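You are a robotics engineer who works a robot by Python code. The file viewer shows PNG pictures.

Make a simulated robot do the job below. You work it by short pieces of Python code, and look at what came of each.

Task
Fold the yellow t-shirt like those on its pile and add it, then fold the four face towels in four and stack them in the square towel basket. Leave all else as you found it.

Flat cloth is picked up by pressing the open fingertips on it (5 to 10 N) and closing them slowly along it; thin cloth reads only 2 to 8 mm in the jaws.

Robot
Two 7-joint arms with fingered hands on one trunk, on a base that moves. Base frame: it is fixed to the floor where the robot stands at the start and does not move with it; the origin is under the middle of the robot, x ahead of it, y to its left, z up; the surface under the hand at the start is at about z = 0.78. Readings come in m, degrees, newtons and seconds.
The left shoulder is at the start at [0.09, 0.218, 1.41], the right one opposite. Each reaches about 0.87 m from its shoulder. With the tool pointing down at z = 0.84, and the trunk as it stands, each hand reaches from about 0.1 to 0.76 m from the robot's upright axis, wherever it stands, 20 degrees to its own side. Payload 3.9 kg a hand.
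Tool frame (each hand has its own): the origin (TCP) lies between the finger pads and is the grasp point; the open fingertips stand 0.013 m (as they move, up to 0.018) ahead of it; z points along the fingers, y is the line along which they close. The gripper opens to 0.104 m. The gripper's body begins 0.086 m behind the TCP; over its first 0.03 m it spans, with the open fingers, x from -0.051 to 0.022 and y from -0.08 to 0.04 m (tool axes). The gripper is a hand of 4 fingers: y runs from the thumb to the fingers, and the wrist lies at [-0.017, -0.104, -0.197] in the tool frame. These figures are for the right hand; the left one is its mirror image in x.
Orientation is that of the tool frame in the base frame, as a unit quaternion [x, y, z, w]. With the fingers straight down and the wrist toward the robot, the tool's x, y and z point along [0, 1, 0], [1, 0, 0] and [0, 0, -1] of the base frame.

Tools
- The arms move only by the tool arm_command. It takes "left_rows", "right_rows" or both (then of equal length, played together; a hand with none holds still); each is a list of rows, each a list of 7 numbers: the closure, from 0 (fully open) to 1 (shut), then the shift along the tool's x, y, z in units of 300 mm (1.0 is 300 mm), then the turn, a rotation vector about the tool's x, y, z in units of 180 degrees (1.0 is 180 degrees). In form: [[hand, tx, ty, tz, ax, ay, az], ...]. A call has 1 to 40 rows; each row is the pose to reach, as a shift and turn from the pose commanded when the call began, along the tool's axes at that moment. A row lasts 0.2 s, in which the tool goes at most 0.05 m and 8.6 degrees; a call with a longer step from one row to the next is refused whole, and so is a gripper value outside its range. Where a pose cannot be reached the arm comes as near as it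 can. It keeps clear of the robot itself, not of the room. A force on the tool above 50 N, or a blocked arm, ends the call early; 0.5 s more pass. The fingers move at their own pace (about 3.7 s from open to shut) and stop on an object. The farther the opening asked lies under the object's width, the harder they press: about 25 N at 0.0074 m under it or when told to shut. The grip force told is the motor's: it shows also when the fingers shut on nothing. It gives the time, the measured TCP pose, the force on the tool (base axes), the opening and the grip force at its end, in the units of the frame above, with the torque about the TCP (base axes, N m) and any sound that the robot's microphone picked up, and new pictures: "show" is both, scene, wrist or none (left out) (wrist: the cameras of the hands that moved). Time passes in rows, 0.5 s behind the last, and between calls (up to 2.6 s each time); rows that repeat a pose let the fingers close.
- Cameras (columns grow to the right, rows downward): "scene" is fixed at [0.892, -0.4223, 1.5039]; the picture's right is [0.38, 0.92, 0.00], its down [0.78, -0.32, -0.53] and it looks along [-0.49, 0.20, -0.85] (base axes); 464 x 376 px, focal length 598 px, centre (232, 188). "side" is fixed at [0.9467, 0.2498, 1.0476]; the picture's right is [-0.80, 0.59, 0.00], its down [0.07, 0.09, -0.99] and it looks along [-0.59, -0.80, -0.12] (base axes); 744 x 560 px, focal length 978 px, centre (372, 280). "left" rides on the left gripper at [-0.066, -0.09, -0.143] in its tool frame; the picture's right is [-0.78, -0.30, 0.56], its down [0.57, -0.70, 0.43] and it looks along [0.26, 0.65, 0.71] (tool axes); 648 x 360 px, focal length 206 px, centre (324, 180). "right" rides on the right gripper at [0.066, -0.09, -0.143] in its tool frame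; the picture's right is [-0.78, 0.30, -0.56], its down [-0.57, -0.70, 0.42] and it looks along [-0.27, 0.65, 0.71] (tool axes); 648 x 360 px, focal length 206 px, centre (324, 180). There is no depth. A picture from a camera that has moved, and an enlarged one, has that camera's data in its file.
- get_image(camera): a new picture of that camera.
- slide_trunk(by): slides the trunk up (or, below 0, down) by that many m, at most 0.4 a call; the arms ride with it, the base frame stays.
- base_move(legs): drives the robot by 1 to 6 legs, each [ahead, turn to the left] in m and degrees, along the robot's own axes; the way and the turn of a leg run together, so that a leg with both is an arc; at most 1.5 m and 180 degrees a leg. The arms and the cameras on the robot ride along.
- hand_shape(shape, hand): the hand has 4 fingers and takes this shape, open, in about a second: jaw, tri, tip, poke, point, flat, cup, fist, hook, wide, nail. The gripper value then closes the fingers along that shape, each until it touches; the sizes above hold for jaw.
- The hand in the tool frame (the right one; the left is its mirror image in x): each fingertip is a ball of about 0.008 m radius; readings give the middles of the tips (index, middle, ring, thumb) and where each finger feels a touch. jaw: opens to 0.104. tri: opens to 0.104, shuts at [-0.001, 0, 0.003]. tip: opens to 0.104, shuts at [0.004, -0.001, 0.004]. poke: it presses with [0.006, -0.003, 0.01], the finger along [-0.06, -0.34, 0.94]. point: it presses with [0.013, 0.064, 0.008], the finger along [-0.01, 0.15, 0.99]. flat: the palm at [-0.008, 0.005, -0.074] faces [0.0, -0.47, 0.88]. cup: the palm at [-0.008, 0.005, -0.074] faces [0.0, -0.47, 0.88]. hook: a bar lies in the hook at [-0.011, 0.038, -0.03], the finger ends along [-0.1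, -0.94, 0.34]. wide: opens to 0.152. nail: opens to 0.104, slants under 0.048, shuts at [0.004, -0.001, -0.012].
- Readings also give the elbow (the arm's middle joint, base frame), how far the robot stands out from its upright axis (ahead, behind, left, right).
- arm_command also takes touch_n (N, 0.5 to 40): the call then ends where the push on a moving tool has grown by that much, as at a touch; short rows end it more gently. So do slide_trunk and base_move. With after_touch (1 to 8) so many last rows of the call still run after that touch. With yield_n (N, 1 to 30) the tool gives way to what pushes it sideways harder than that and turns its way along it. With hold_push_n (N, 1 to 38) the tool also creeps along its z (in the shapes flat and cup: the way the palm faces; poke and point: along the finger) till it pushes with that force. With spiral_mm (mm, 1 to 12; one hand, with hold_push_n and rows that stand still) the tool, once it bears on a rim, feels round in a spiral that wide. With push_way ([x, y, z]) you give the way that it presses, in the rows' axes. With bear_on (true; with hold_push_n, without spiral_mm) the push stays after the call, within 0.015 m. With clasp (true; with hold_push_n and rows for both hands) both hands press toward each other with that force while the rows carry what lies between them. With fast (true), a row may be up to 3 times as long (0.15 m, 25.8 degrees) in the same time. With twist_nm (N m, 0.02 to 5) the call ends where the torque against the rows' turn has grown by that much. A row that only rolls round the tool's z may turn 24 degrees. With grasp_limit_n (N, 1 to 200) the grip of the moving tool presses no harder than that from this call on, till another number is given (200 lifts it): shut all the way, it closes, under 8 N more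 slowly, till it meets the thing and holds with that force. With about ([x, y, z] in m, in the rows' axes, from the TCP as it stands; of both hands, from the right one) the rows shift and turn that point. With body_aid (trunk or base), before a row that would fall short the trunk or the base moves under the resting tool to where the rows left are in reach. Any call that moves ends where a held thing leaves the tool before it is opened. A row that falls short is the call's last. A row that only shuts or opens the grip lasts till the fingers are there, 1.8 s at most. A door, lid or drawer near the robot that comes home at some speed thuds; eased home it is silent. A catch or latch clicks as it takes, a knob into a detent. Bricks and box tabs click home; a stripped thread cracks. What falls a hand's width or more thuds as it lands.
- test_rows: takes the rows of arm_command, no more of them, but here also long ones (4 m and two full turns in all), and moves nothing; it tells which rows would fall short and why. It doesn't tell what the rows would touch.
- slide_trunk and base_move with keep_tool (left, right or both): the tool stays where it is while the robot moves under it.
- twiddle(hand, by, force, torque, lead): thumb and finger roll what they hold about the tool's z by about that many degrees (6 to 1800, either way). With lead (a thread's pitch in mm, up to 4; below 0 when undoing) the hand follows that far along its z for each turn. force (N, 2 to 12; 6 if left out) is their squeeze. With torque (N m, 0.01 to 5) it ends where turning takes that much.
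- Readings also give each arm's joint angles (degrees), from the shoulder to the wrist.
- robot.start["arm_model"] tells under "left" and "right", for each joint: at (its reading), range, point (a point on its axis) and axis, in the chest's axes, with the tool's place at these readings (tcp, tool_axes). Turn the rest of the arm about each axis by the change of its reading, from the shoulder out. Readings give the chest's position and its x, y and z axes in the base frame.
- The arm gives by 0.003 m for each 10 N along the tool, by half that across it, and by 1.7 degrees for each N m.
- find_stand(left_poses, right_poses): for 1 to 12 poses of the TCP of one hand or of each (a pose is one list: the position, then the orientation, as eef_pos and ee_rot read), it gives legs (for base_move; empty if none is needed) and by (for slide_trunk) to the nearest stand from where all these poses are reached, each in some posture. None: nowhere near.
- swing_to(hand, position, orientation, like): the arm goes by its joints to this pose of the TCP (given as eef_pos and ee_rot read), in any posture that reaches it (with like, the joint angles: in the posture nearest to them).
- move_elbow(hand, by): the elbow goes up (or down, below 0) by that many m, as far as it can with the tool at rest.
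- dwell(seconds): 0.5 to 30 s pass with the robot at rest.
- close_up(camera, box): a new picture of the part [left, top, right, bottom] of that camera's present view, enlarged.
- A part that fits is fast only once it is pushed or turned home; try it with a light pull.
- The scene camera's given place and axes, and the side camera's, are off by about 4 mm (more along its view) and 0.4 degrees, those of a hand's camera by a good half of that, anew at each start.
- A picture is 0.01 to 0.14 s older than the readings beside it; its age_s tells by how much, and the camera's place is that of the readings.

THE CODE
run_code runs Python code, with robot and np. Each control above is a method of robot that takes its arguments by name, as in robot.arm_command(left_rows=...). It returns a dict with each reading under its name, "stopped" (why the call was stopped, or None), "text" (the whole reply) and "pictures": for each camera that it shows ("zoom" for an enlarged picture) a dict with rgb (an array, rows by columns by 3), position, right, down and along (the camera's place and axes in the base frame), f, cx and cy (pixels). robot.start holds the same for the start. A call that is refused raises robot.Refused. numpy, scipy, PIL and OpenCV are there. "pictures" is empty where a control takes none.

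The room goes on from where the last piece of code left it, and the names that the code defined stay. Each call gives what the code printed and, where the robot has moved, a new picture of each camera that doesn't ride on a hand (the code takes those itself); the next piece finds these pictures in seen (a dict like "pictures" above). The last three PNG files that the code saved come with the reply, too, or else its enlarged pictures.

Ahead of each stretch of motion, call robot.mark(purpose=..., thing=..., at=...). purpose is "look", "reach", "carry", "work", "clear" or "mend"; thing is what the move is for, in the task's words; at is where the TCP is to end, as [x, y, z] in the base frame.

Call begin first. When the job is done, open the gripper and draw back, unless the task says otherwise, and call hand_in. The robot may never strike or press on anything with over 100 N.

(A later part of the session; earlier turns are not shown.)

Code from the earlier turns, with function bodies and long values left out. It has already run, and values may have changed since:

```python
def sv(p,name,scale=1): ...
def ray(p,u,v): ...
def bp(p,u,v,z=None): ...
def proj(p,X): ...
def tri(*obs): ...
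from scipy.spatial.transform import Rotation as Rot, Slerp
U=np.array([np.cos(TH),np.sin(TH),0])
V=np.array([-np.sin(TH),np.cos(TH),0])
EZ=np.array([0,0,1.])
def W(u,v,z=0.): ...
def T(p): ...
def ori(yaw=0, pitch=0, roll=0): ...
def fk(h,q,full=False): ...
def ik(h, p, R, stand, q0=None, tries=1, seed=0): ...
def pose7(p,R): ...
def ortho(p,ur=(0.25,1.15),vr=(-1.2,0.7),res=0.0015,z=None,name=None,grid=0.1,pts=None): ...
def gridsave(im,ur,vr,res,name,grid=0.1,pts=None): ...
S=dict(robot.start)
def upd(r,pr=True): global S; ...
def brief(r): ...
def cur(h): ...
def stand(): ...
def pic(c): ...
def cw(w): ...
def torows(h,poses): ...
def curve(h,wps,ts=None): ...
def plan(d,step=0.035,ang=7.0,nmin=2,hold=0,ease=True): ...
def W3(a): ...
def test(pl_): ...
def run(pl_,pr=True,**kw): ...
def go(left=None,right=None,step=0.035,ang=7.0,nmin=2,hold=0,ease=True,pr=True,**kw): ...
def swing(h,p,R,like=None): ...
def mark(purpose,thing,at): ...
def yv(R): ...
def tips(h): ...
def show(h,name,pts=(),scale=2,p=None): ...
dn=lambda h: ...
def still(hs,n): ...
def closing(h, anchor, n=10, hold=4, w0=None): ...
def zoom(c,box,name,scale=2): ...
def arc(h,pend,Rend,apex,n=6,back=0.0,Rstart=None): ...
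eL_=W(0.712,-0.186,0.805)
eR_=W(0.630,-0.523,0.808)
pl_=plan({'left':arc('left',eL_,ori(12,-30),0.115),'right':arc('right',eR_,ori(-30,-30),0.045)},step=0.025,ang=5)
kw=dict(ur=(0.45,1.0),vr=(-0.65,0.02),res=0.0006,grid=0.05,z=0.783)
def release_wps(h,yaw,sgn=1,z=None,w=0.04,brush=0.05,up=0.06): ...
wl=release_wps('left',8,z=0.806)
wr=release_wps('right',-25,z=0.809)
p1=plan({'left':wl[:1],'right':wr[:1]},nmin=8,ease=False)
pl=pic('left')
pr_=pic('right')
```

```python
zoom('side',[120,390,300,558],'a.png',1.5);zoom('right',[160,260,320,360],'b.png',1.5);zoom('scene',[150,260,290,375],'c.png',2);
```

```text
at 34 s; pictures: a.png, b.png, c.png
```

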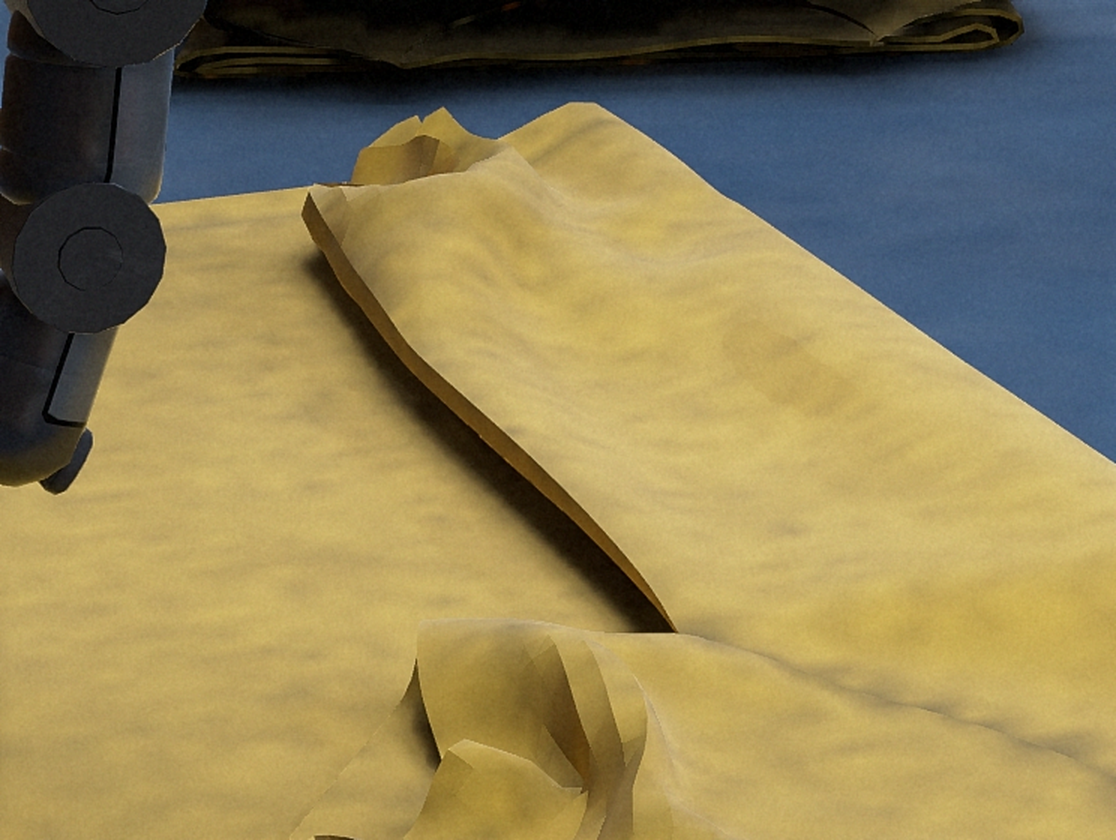

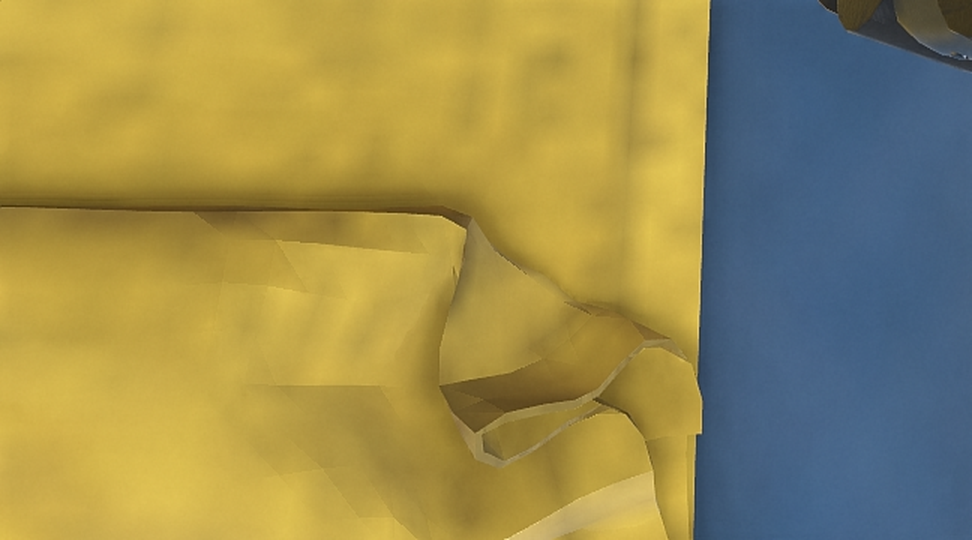

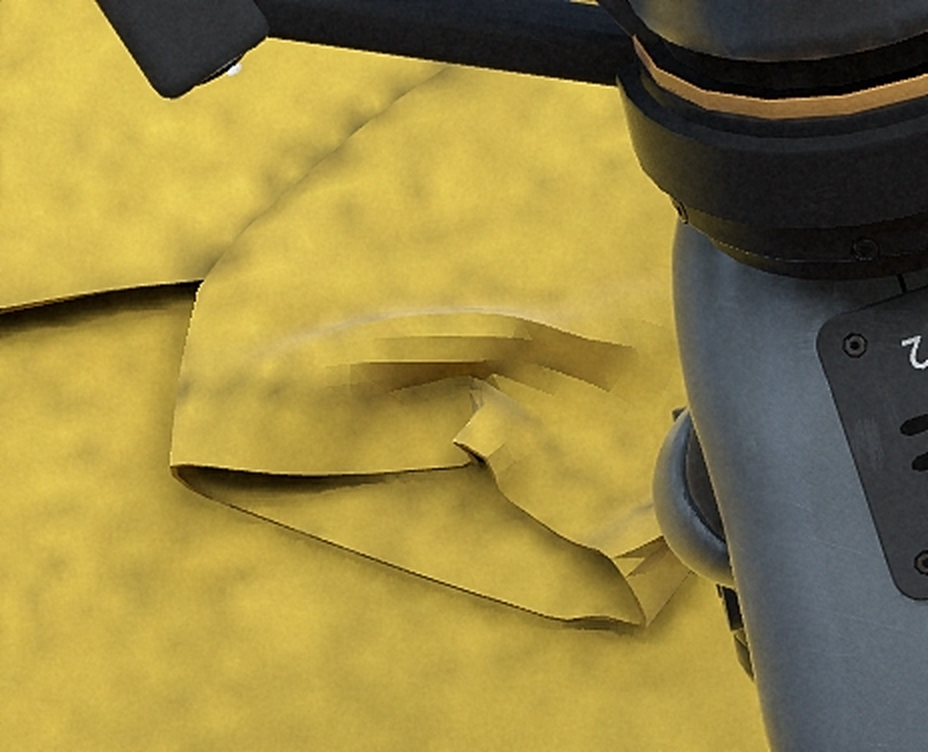

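```python
def fing2tcp(h,pf,R):
    t=np.array(S[h+'_fingertips'])[1];return pf-R.apply([t[0],t[1],0])
Rl=ori(-14,-10);Rr=ori(-40,-10)
a0=fing2tcp('left',W(0.643,-0.195,0.800),Rl);a1=fing2tcp('left',W(0.77,-0.226,0.799),Rl)
b0=fing2tcp('right',W(0.590,-0.497,0.805),Rr);b1=fing2tcp('right',W(0.675,-0.568,0.802),Rr)
mark('mend','yellow t-shirt',a1)
go(left=[(a0+0.04*EZ,Rl,None),(a0,Rl,None)],right=[(b0+0.04*EZ,Rr,None),(b0,Rr,None)],step=0.03)
go(left=[(a1,Rl,None),(a1+0.05*EZ+0.015*U,Rl,None)],right=[(b1,Rr,None),(b1+0.05*EZ+0.015*U+0.01*V,Rr,None)],step=0.015)
pl=pic('left');pr_=pic('right');sv(pl,'a.png',2);sv(pr_,'b.png',2)
```

```text
t=37.1 stop=None
 l uvz=[ 0.6152 -0.2     0.8047] F=[-0.2  0.1 -0.2] w=0.0389 g=0.1 q=[ 18  52 -63 105  16 -50  57]
 r uvz=[ 0.5758 -0.4707  0.8094] F=[0.  0.3 0. ] w=0.0360 g=0.0 q=[  0  16 -47  99 -17 -86  89]
t=40.6 stop=None
 l uvz=[ 0.7569 -0.2306  0.8536] F=[-0.2  0.4  0. ] w=0.0389 g=0.2 q=[ 38  40 -62  85  35 -53  45]
 r uvz=[ 0.6774 -0.5338  0.8569] F=[ 0.   0.2 -0.2] w=0.0360 g=0.0 q=[ 12  18 -36  94  -4 -87  78]
at 41 s; pictures: scene, side, a.png, b.png
```

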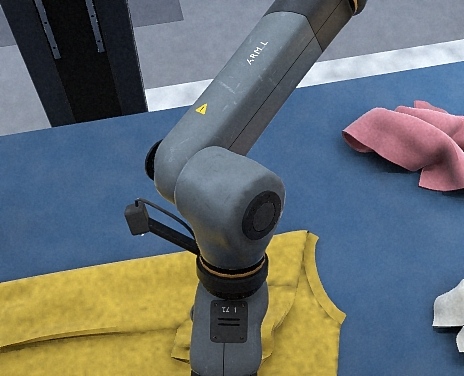

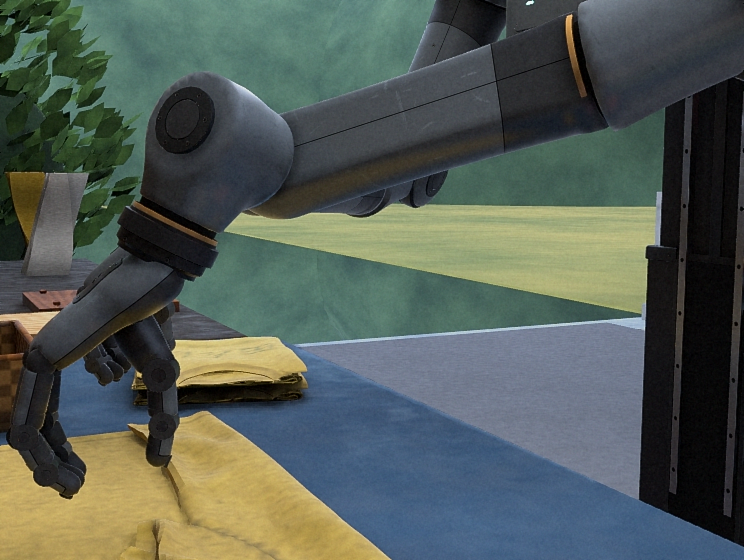

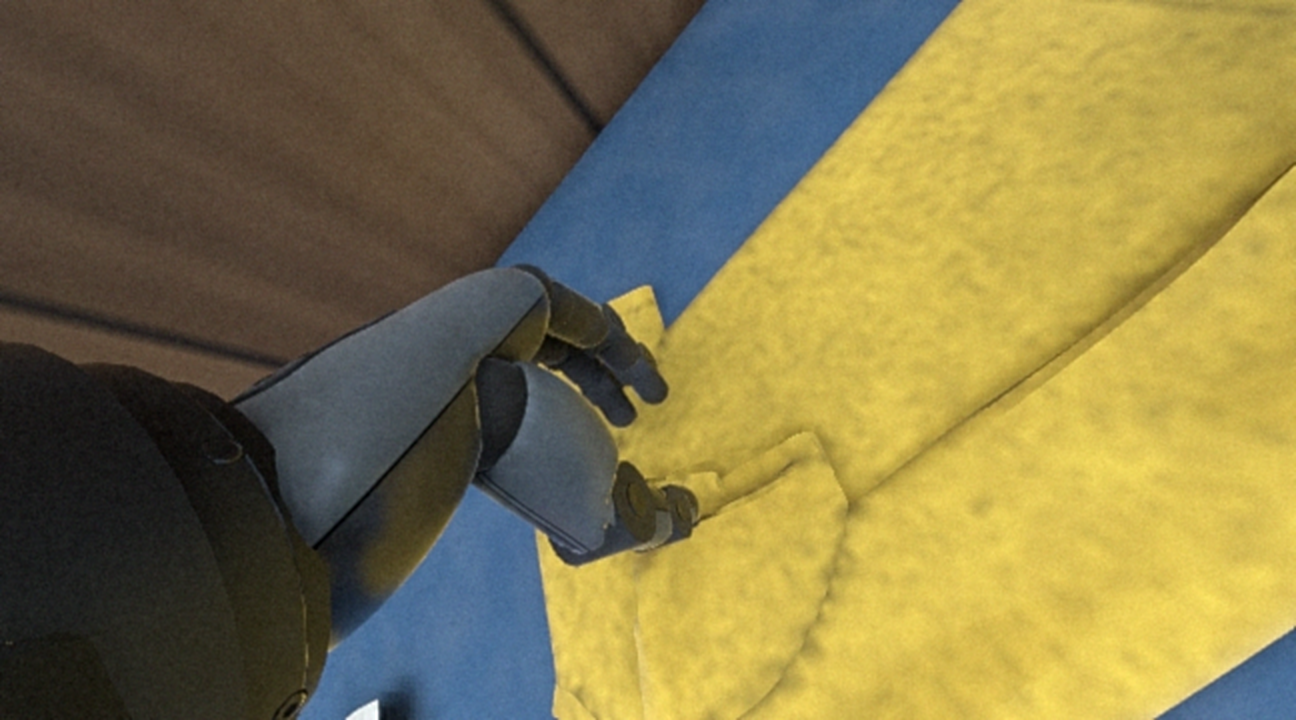

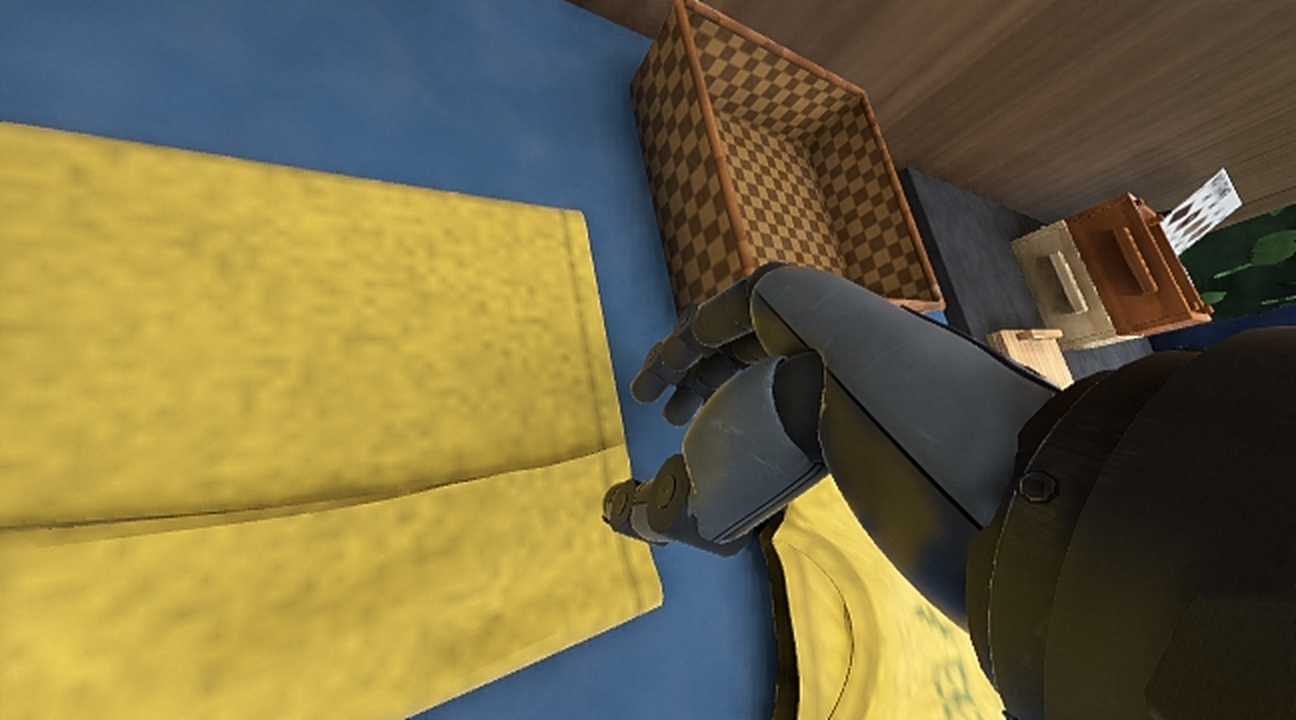

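```python
kw=dict(ur=(0.45,1.0),vr=(-0.70,0.02),res=0.0006,grid=0.05,z=0.782)
ortho(pl,name='a.png',**kw);ortho(pr_,name='b.png',**kw);ortho(seen['scene'],name='c.png',**kw);
st=stand()
for cz in [1.25,1.2]:
  for h,u,v,z,yaw,pit in [('left',.915,-.185,.793,14,0),('left',.76,-.185,.91,0,15),('left',.60,-.185,.80,-12,30),('right',.825,-.54,.797,-45,0),('right',.70,-.53,.80,30,30)]:
        e,q=ik(h,W(u,v,z),ori(yaw,pit),(st[0],st[1],st[2],cz),q0=S[h+'_joint angles'],tries=2)
        print(cz,h,u,v,yaw,pit,round(e,2),np.round(q).astype(int),np.round(fk(h,q,True)[2][3]+[0,0,cz],2))
```

```text
1.25 left 0.915 -0.185 14 0 0.0 [ 57  20 -69  36  35 -41  64] [0.33 0.25 1.11]
1.25 left 0.76 -0.185 0 15 0.0 [ 12  35 -33 109  -1 -60  50] [0.16 0.37 1.02]
1.25 left 0.6 -0.185 -12 30 0.0 [-15  51 -41 106 -70 -27 111] [0.02 0.44 1.06]
1.25 right 0.825 -0.54 -45 0 0.0 [ 41  18 -50  60   6 -76  93] [ 0.29 -0.27  1.05]
1.25 right 0.7 -0.53 30 30 0.0 [  0  41 -38  96  -3  -5  37] [ 0.09 -0.4   1.02]
1.2 left 0.915 -0.185 14 0 0.0 [ 55  26 -61  50  31 -51  62] [0.33 0.29 1.07]
1.2 left 0.76 -0.185 0 15 0.0 [ 16  40 -32 115   5 -66  51] [0.18 0.39 0.99]
1.2 left 0.6 -0.185 -12 30 0.0 [-18  54 -38 117 -56 -29  97] [0.01 0.45 1.02]
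1.2 right 0.825 -0.54 -45 0 0.0 [ 41  21 -48  69   7 -83  90] [ 0.29 -0.28  1.01]
1.2 right 0.7 -0.53 30 30 0.0 [  0  47 -37 106   1 -11  38] [ 0.09 -0.42  0.99]
at 41 s; pictures: a.png, b.png, c.png
```

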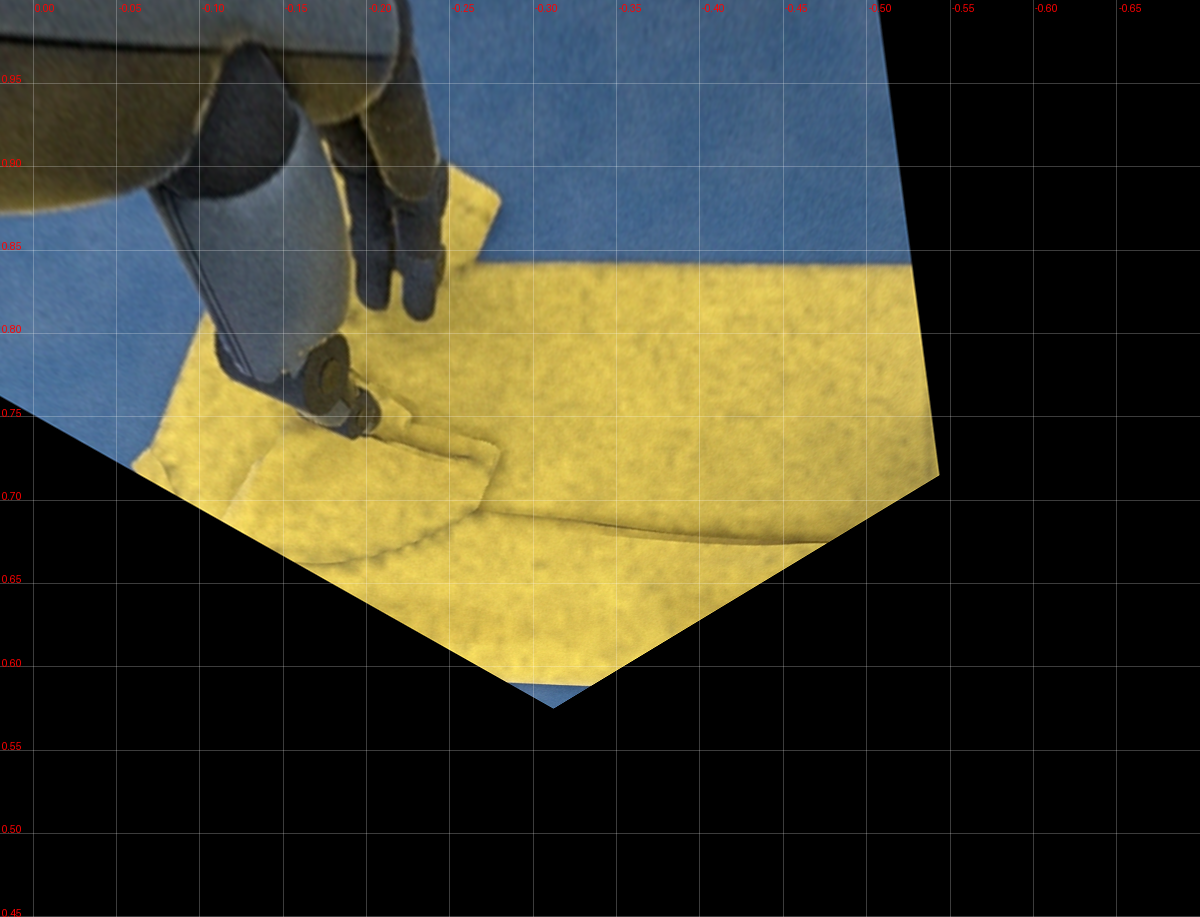

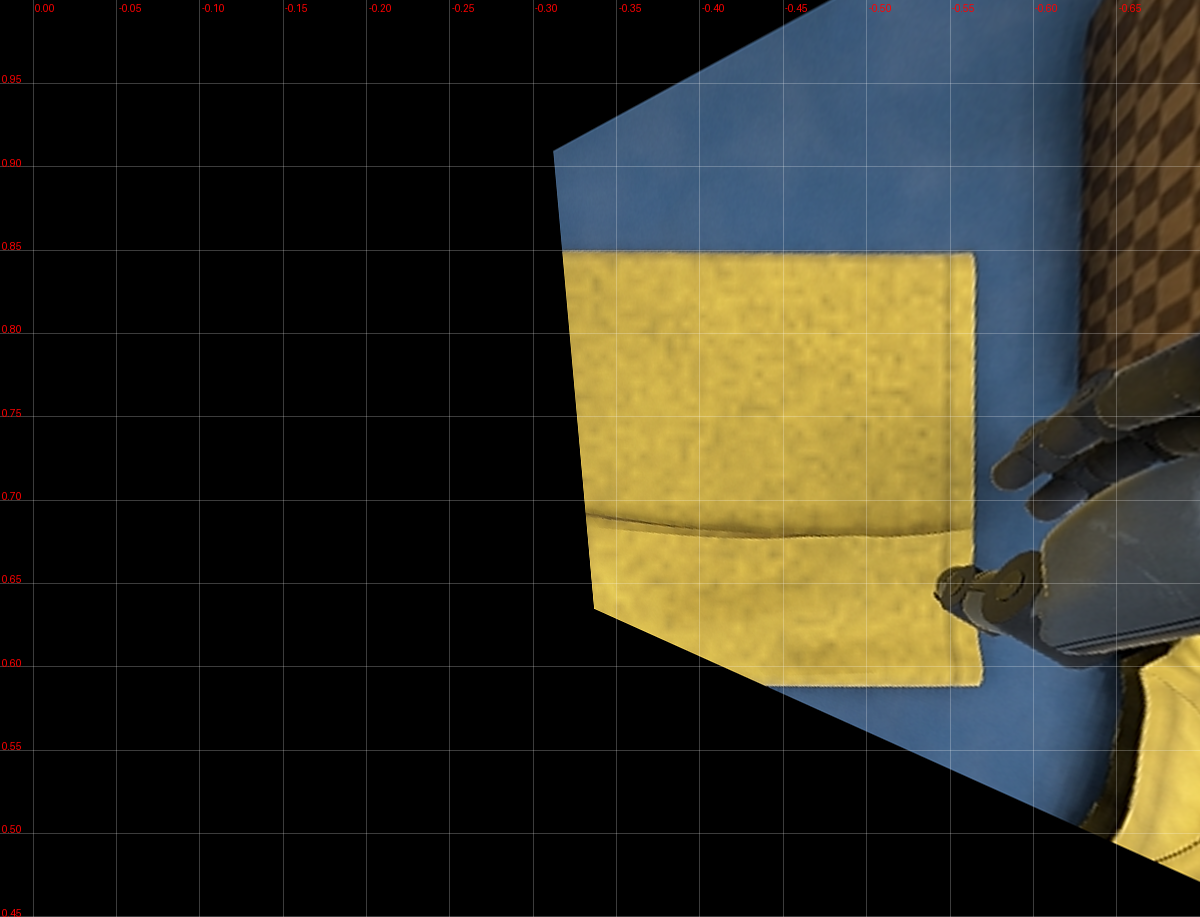

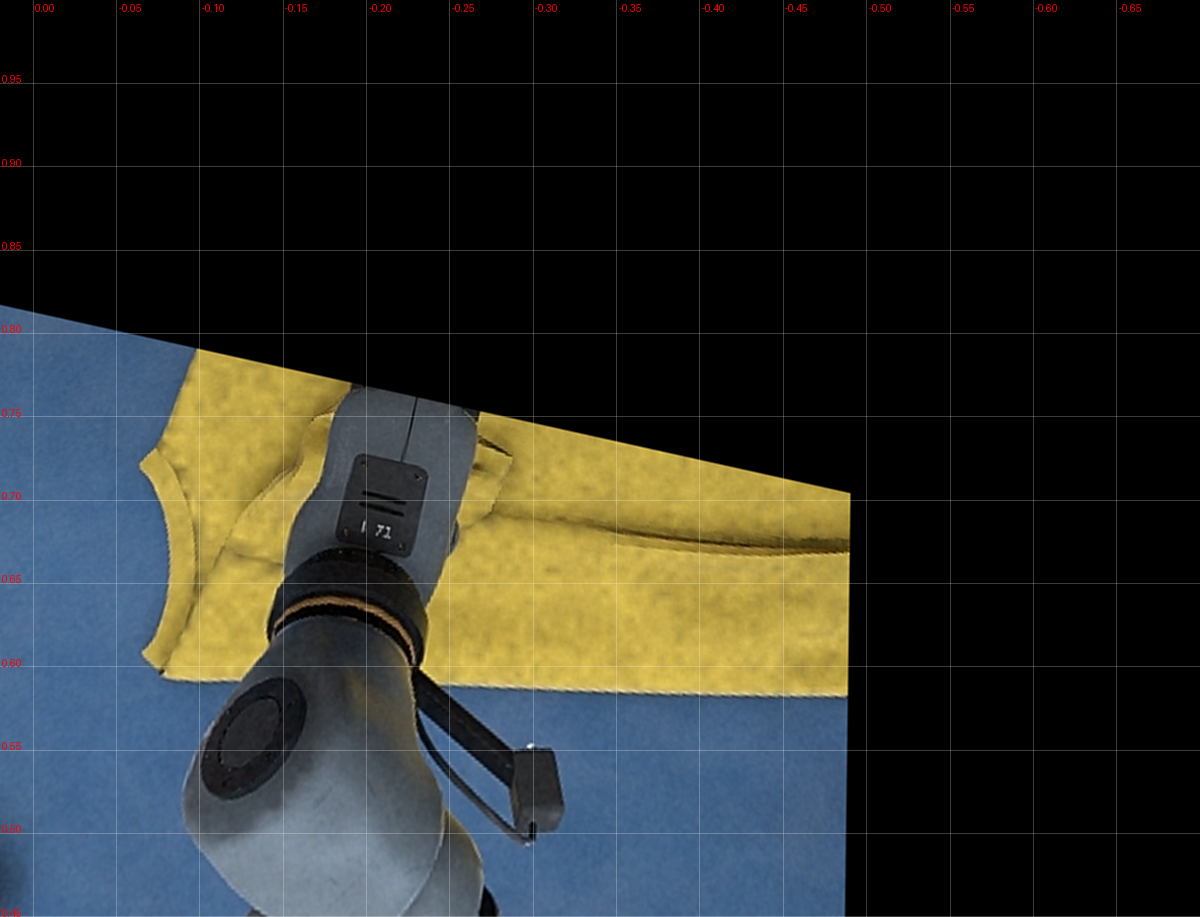

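```python
Rl=ori(-5,-15);Rr=ori(-10,-15)
a0=fing2tcp('left',W(0.636,-0.19,0.7995),Rl);b0=fing2tcp('right',W(0.628,-0.49,0.803),Rr)
mark('mend','yellow t-shirt',a0)
go(left=[(a0+0.035*EZ,Rl,None),(a0,Rl,None)],right=[(b0+0.035*EZ,Rr,None),(b0,Rr,None)],step=0.03)
r=run(still(['left','right'],8),hold_push_n=1)
print(r['left_mean force'],r['right_mean force'],T(tips('left')[1]),T(tips('right')[1]))
```

```text
t=42.8 stop=None
 l uvz=[ 0.6093 -0.1983  0.8067] F=[-0.1  0.   0.1] w=0.0389 g=0.0 q=[ 18  50 -62 106  20 -58  62]
 r uvz=[ 0.6043 -0.4739  0.8093] F=[0.1 0.1 0.2] w=0.0360 g=0.1 q=[  6  24 -46  99   2 -75  60]
t=44.7 stop=None
 l uvz=[ 0.6084 -0.1979  0.8032] F=[-0.2  0.1  0.2] w=0.0389 g=0.1 q=[ 18  50 -62 105  19 -58  62]
 r uvz=[ 0.6035 -0.4734  0.8075] F=[0.3 0.1 0.5] w=0.0360 g=0.1 q=[  6  24 -46  99   1 -75  61]
  off left [-0.0009  0.0005 -0.0035] 0.2
[-0.32, 0.12, 0.2] [0.2, 0.06, 0.26] [ 0.63492013 -0.18906645  0.79237807] [ 0.62636031 -0.48865183  0.79685058]
at 45 s; pictures: scene, side
```

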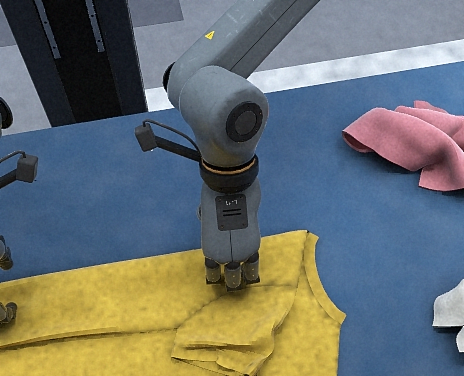

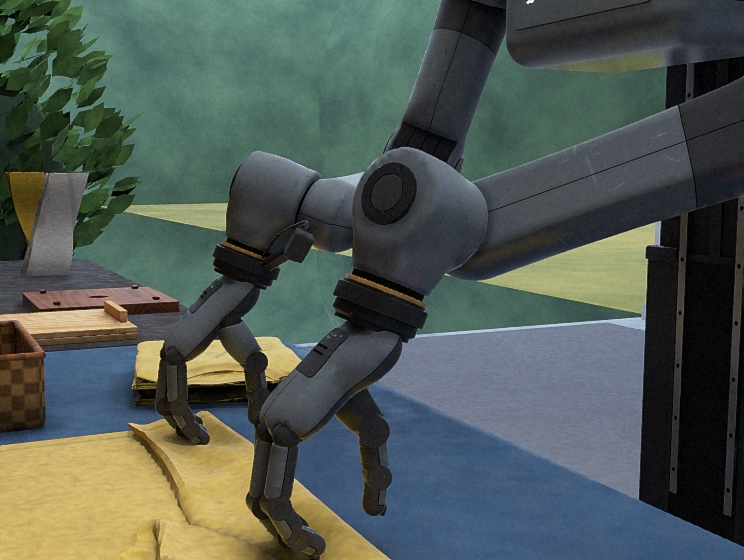

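```python
a,Rl=cur('left');b,Rr=cur('right')
go(left=[(a-0.036*U,Rl,None)],right=[(b-0.02*U,Rr,None)],step=0.008,hold=1)
go(left=[(a-0.036*U+0.04*EZ,Rl,None),(W(0.76,-0.19,0.93),ori(10,0),cw(0.038))],right=[(b-0.02*U+0.04*EZ,Rr,None),(W(0.70,-0.50,0.93),ori(-25,0),cw(0.038))])
pl=pic('left');pr_=pic('right')
ortho(pl,name='a.png',**kw);ortho(pr_,name='b.png',**kw);ortho(pic('scene'),name='c.png',**kw);
```

```text
t=46.4 stop=None
 l uvz=[ 0.5722 -0.1985  0.8041] F=[0.1 0.2 0.1] w=0.0389 g=0.2 q=[ 13  52 -62 111  15 -59  65]
 r uvz=[ 0.584  -0.4735  0.8075] F=[0.4 0.2 0.3] w=0.0360 g=0.0 q=[  3  24 -47 102   0 -75  61]
t=48.9 stop=None
 l uvz=[ 0.7603 -0.1891  0.9295] F=[-0.2  0.2 -0.1] w=0.0389 g=0.1 q=[ 31  46 -53 100  17 -68  71]
 r uvz=[ 0.6995 -0.5015  0.9302] F=[ 0.   0.3 -0.2] w=0.0367 g=0.1 q=[ 15  21 -40 103  -9 -86  69]
at 49 s; pictures: scene, side, a.png, b.png, c.png
```

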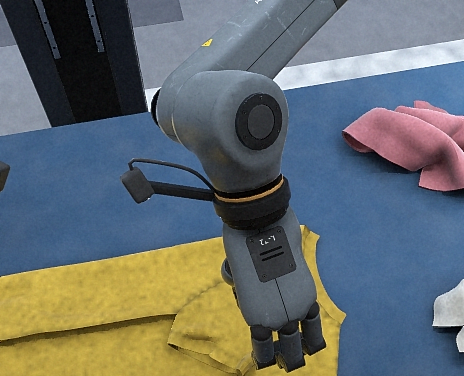

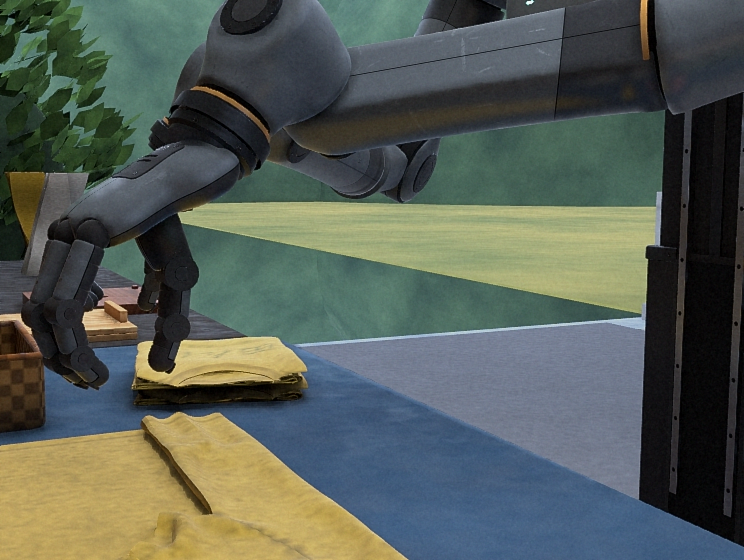

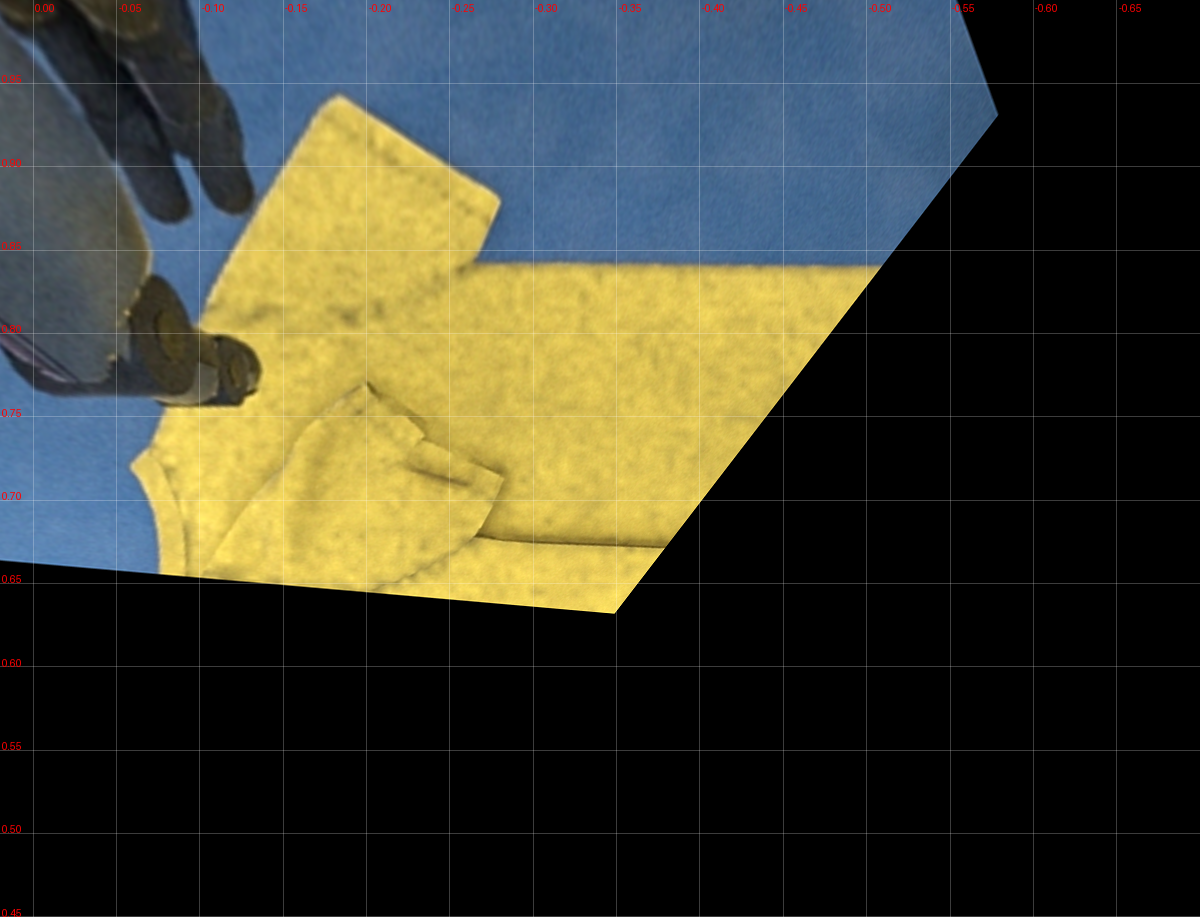

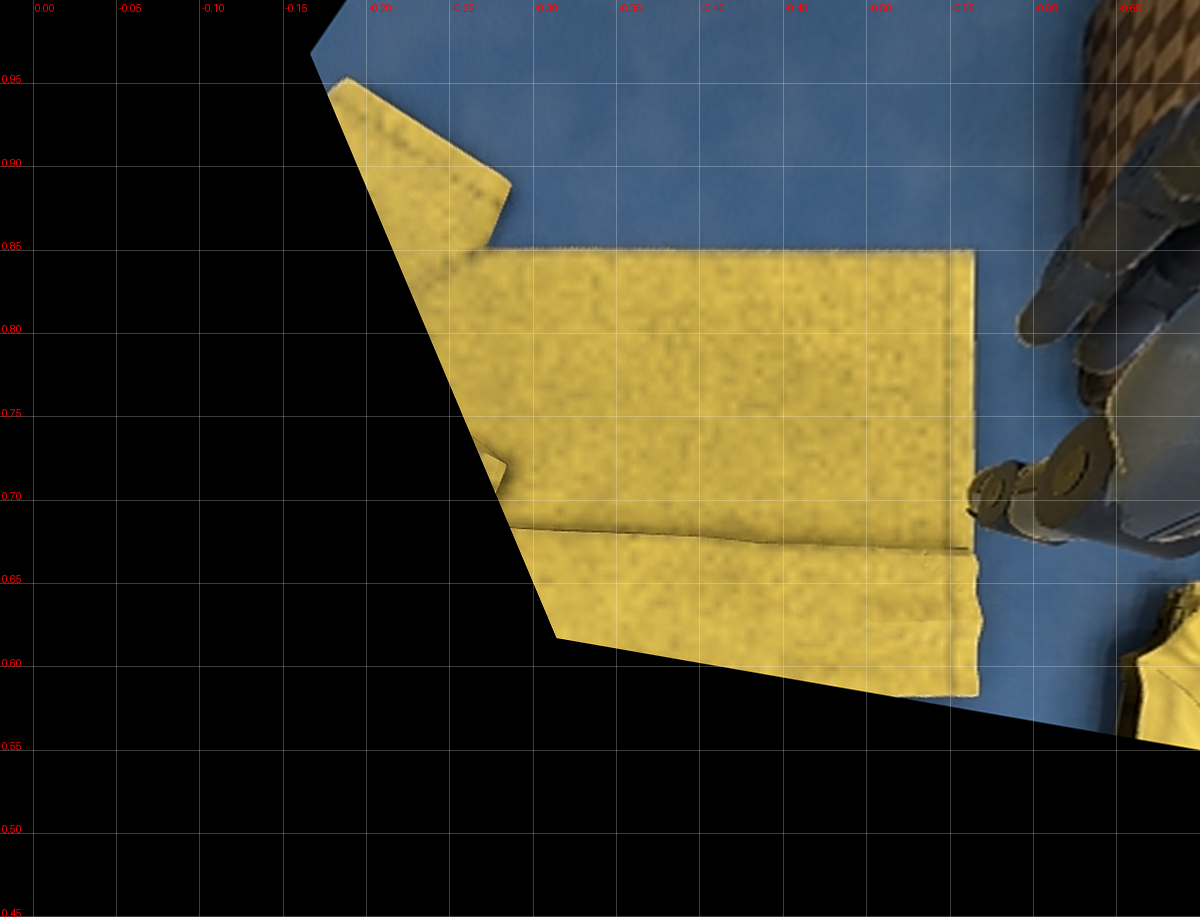

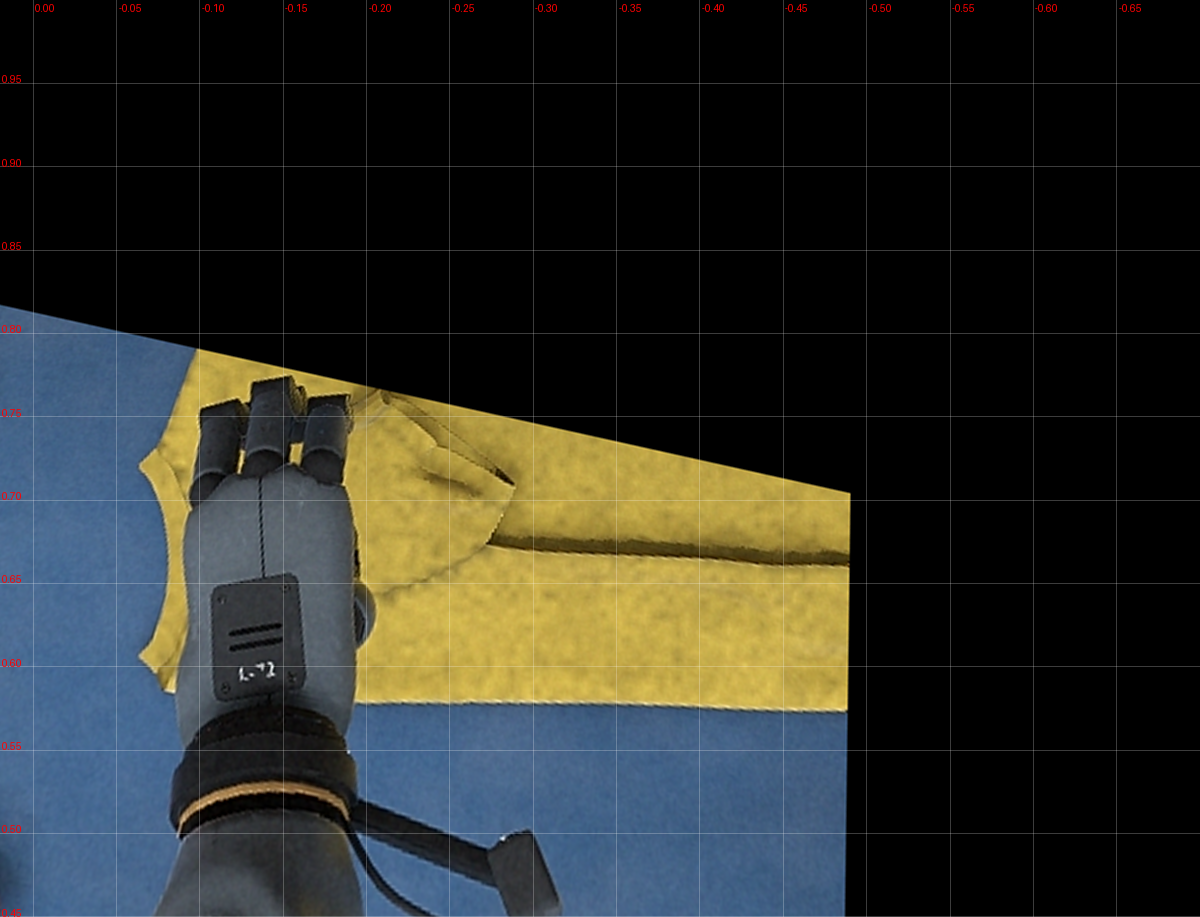

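```python
RL=ori(14,0);RR=ori(-20,0)
A2=W(0.944,-0.183);gL=A2-yv(RL)*0.035;gR=W(0.842,-0.543)-yv(RR)*0.025
mark('reach','yellow t-shirt',gL+0.795*EZ)
upd(robot.slide_trunk(by=-0.085),False)
pl_=plan({'left':[(gL+0.835*EZ-0.03*U,RL,cw(0.034)),(gL+0.812*EZ,RL,None)],'right':[(gR+0.835*EZ-0.02*U+0.01*V,RR,cw(0.034)),(gR+0.815*EZ,RR,None)]});print(test(pl_)[:200]);run(pl_)
pl=show('left','a.png',dn('left'));pr_=show('right','b.png',dn('right'))
```

```text
every row is in reach
left fingertips at the last pose, as now bent (base frame): [[0.89, -0.354, 0.807], [0.89, -0.334, 0.807], [0.889, -0.313, 0.811], [0.835, -0.349, 0.808]]
right fingertips at the
t=52.2 stop=None
 l uvz=[ 0.9105 -0.1917  0.8108] F=[-0.1  0.2  0.1] w=0.0356 g=0.0 q=[ 52  22 -57  46  26 -50  61]
 r uvz=[ 0.8184 -0.5346  0.8146] F=[ 0.   0.2 -0.1] w=0.0331 g=0.1 q=[ 31  19 -36  74   1 -68  62]
at 52 s; pictures: scene, side, a.png, b.png
```

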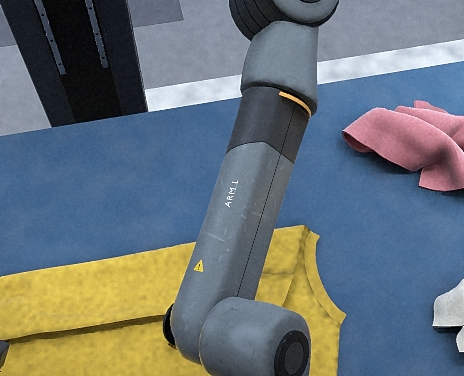

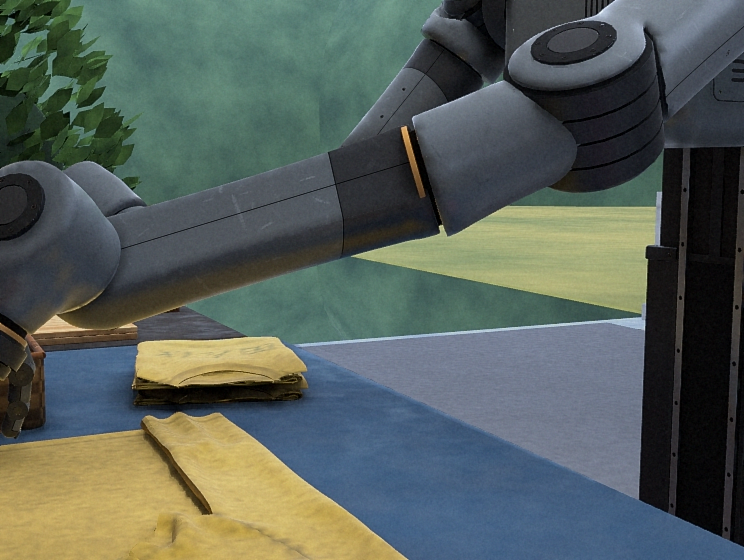

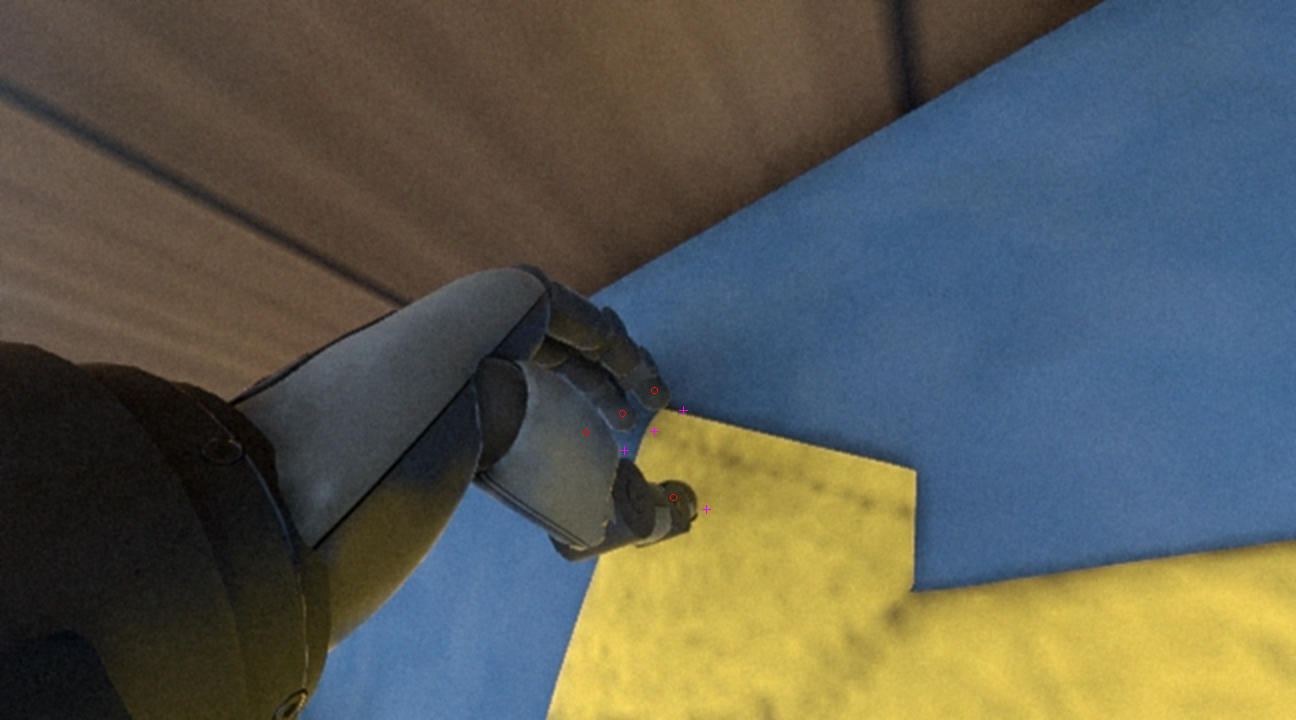

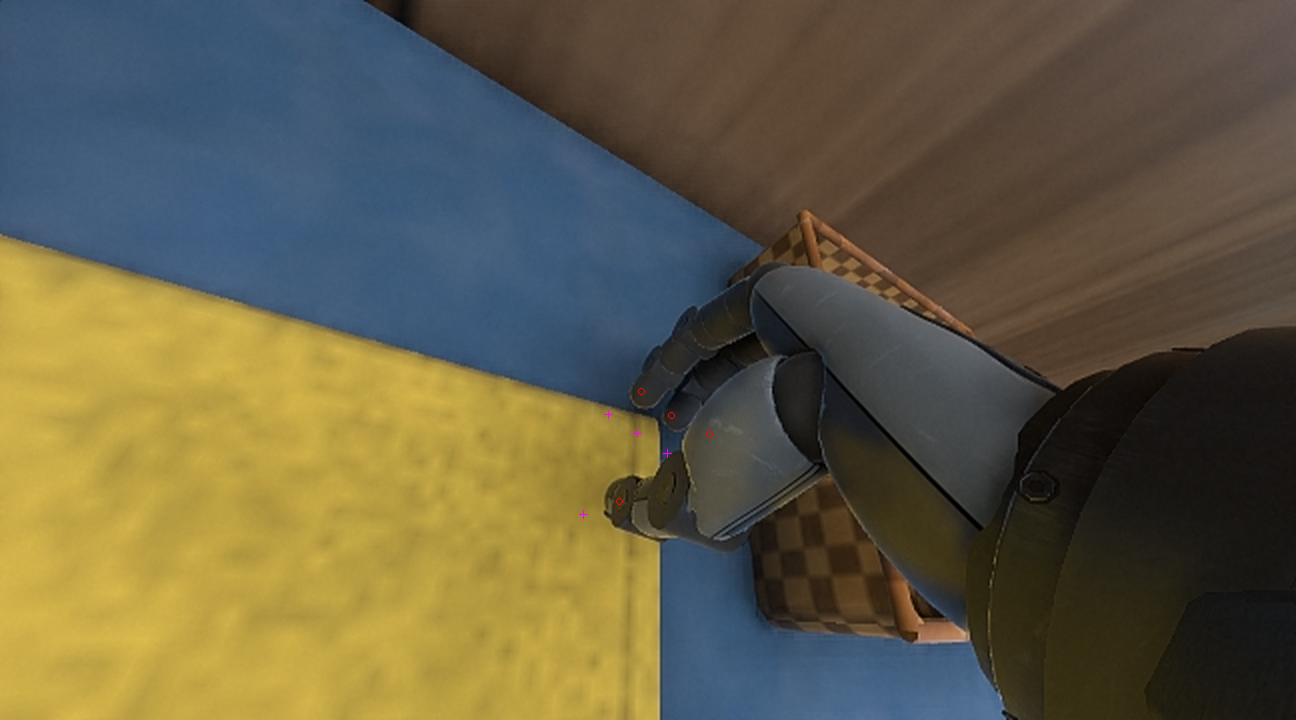

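```python
def press(d,F=6,n=6):
    # d: hand -> (p,R): go to just above contact, then press
    go(**{h:[(p,R,None)] for h,(p,R) in d.items()},step=0.012,pr=False,touch_n=3)
    r=run(still(list(d),n),hold_push_n=F,pr=False)
    for k in range(3):
        if min(S[h+'_force'][2] for h in d)>0.6*F: break
        r=run(still(list(d),4),hold_push_n=F,pr=False)
    brief(r);return r
press({'left':(gL-0.003*U+0.794*EZ,RL),'right':(gR+0.797*EZ,RR)})
r=run({'left':closing('left',-1,n=9),'right':closing('right',-1,n=9)},hold_push_n=6)
zoom('left',[260,160,420,290],'a.png',1.5);zoom('right',[230,160,390,290],'b.png',1.5);
```

```text
t=55.1 stop=None
 l uvz=[ 0.9065 -0.1912  0.7926] F=[-0.8  0.3  5.4] w=0.0338 g=0.0 q=[ 52  20 -57  42  25 -46  62]
 r uvz=[ 0.8182 -0.5339  0.7957] F=[ 0.2 -0.1  6.6] w=0.0335 g=0.0 q=[ 31  19 -39  71   1 -65  64]
t=58.2 stop=None
 l uvz=[ 0.8928 -0.1958  0.7926] F=[ 0.7 -0.2  6.5] w=0.0032 g=25.0 q=[ 49  23 -56  49  22 -50  64]
 r uvz=[ 0.8044 -0.5296  0.795 ] F=[ 1.1 -0.2  6.6] w=0.0054 g=24.6 q=[ 28  20 -39  74   0 -66  64]
at 59 s; pictures: scene, side, a.png, b.png
```

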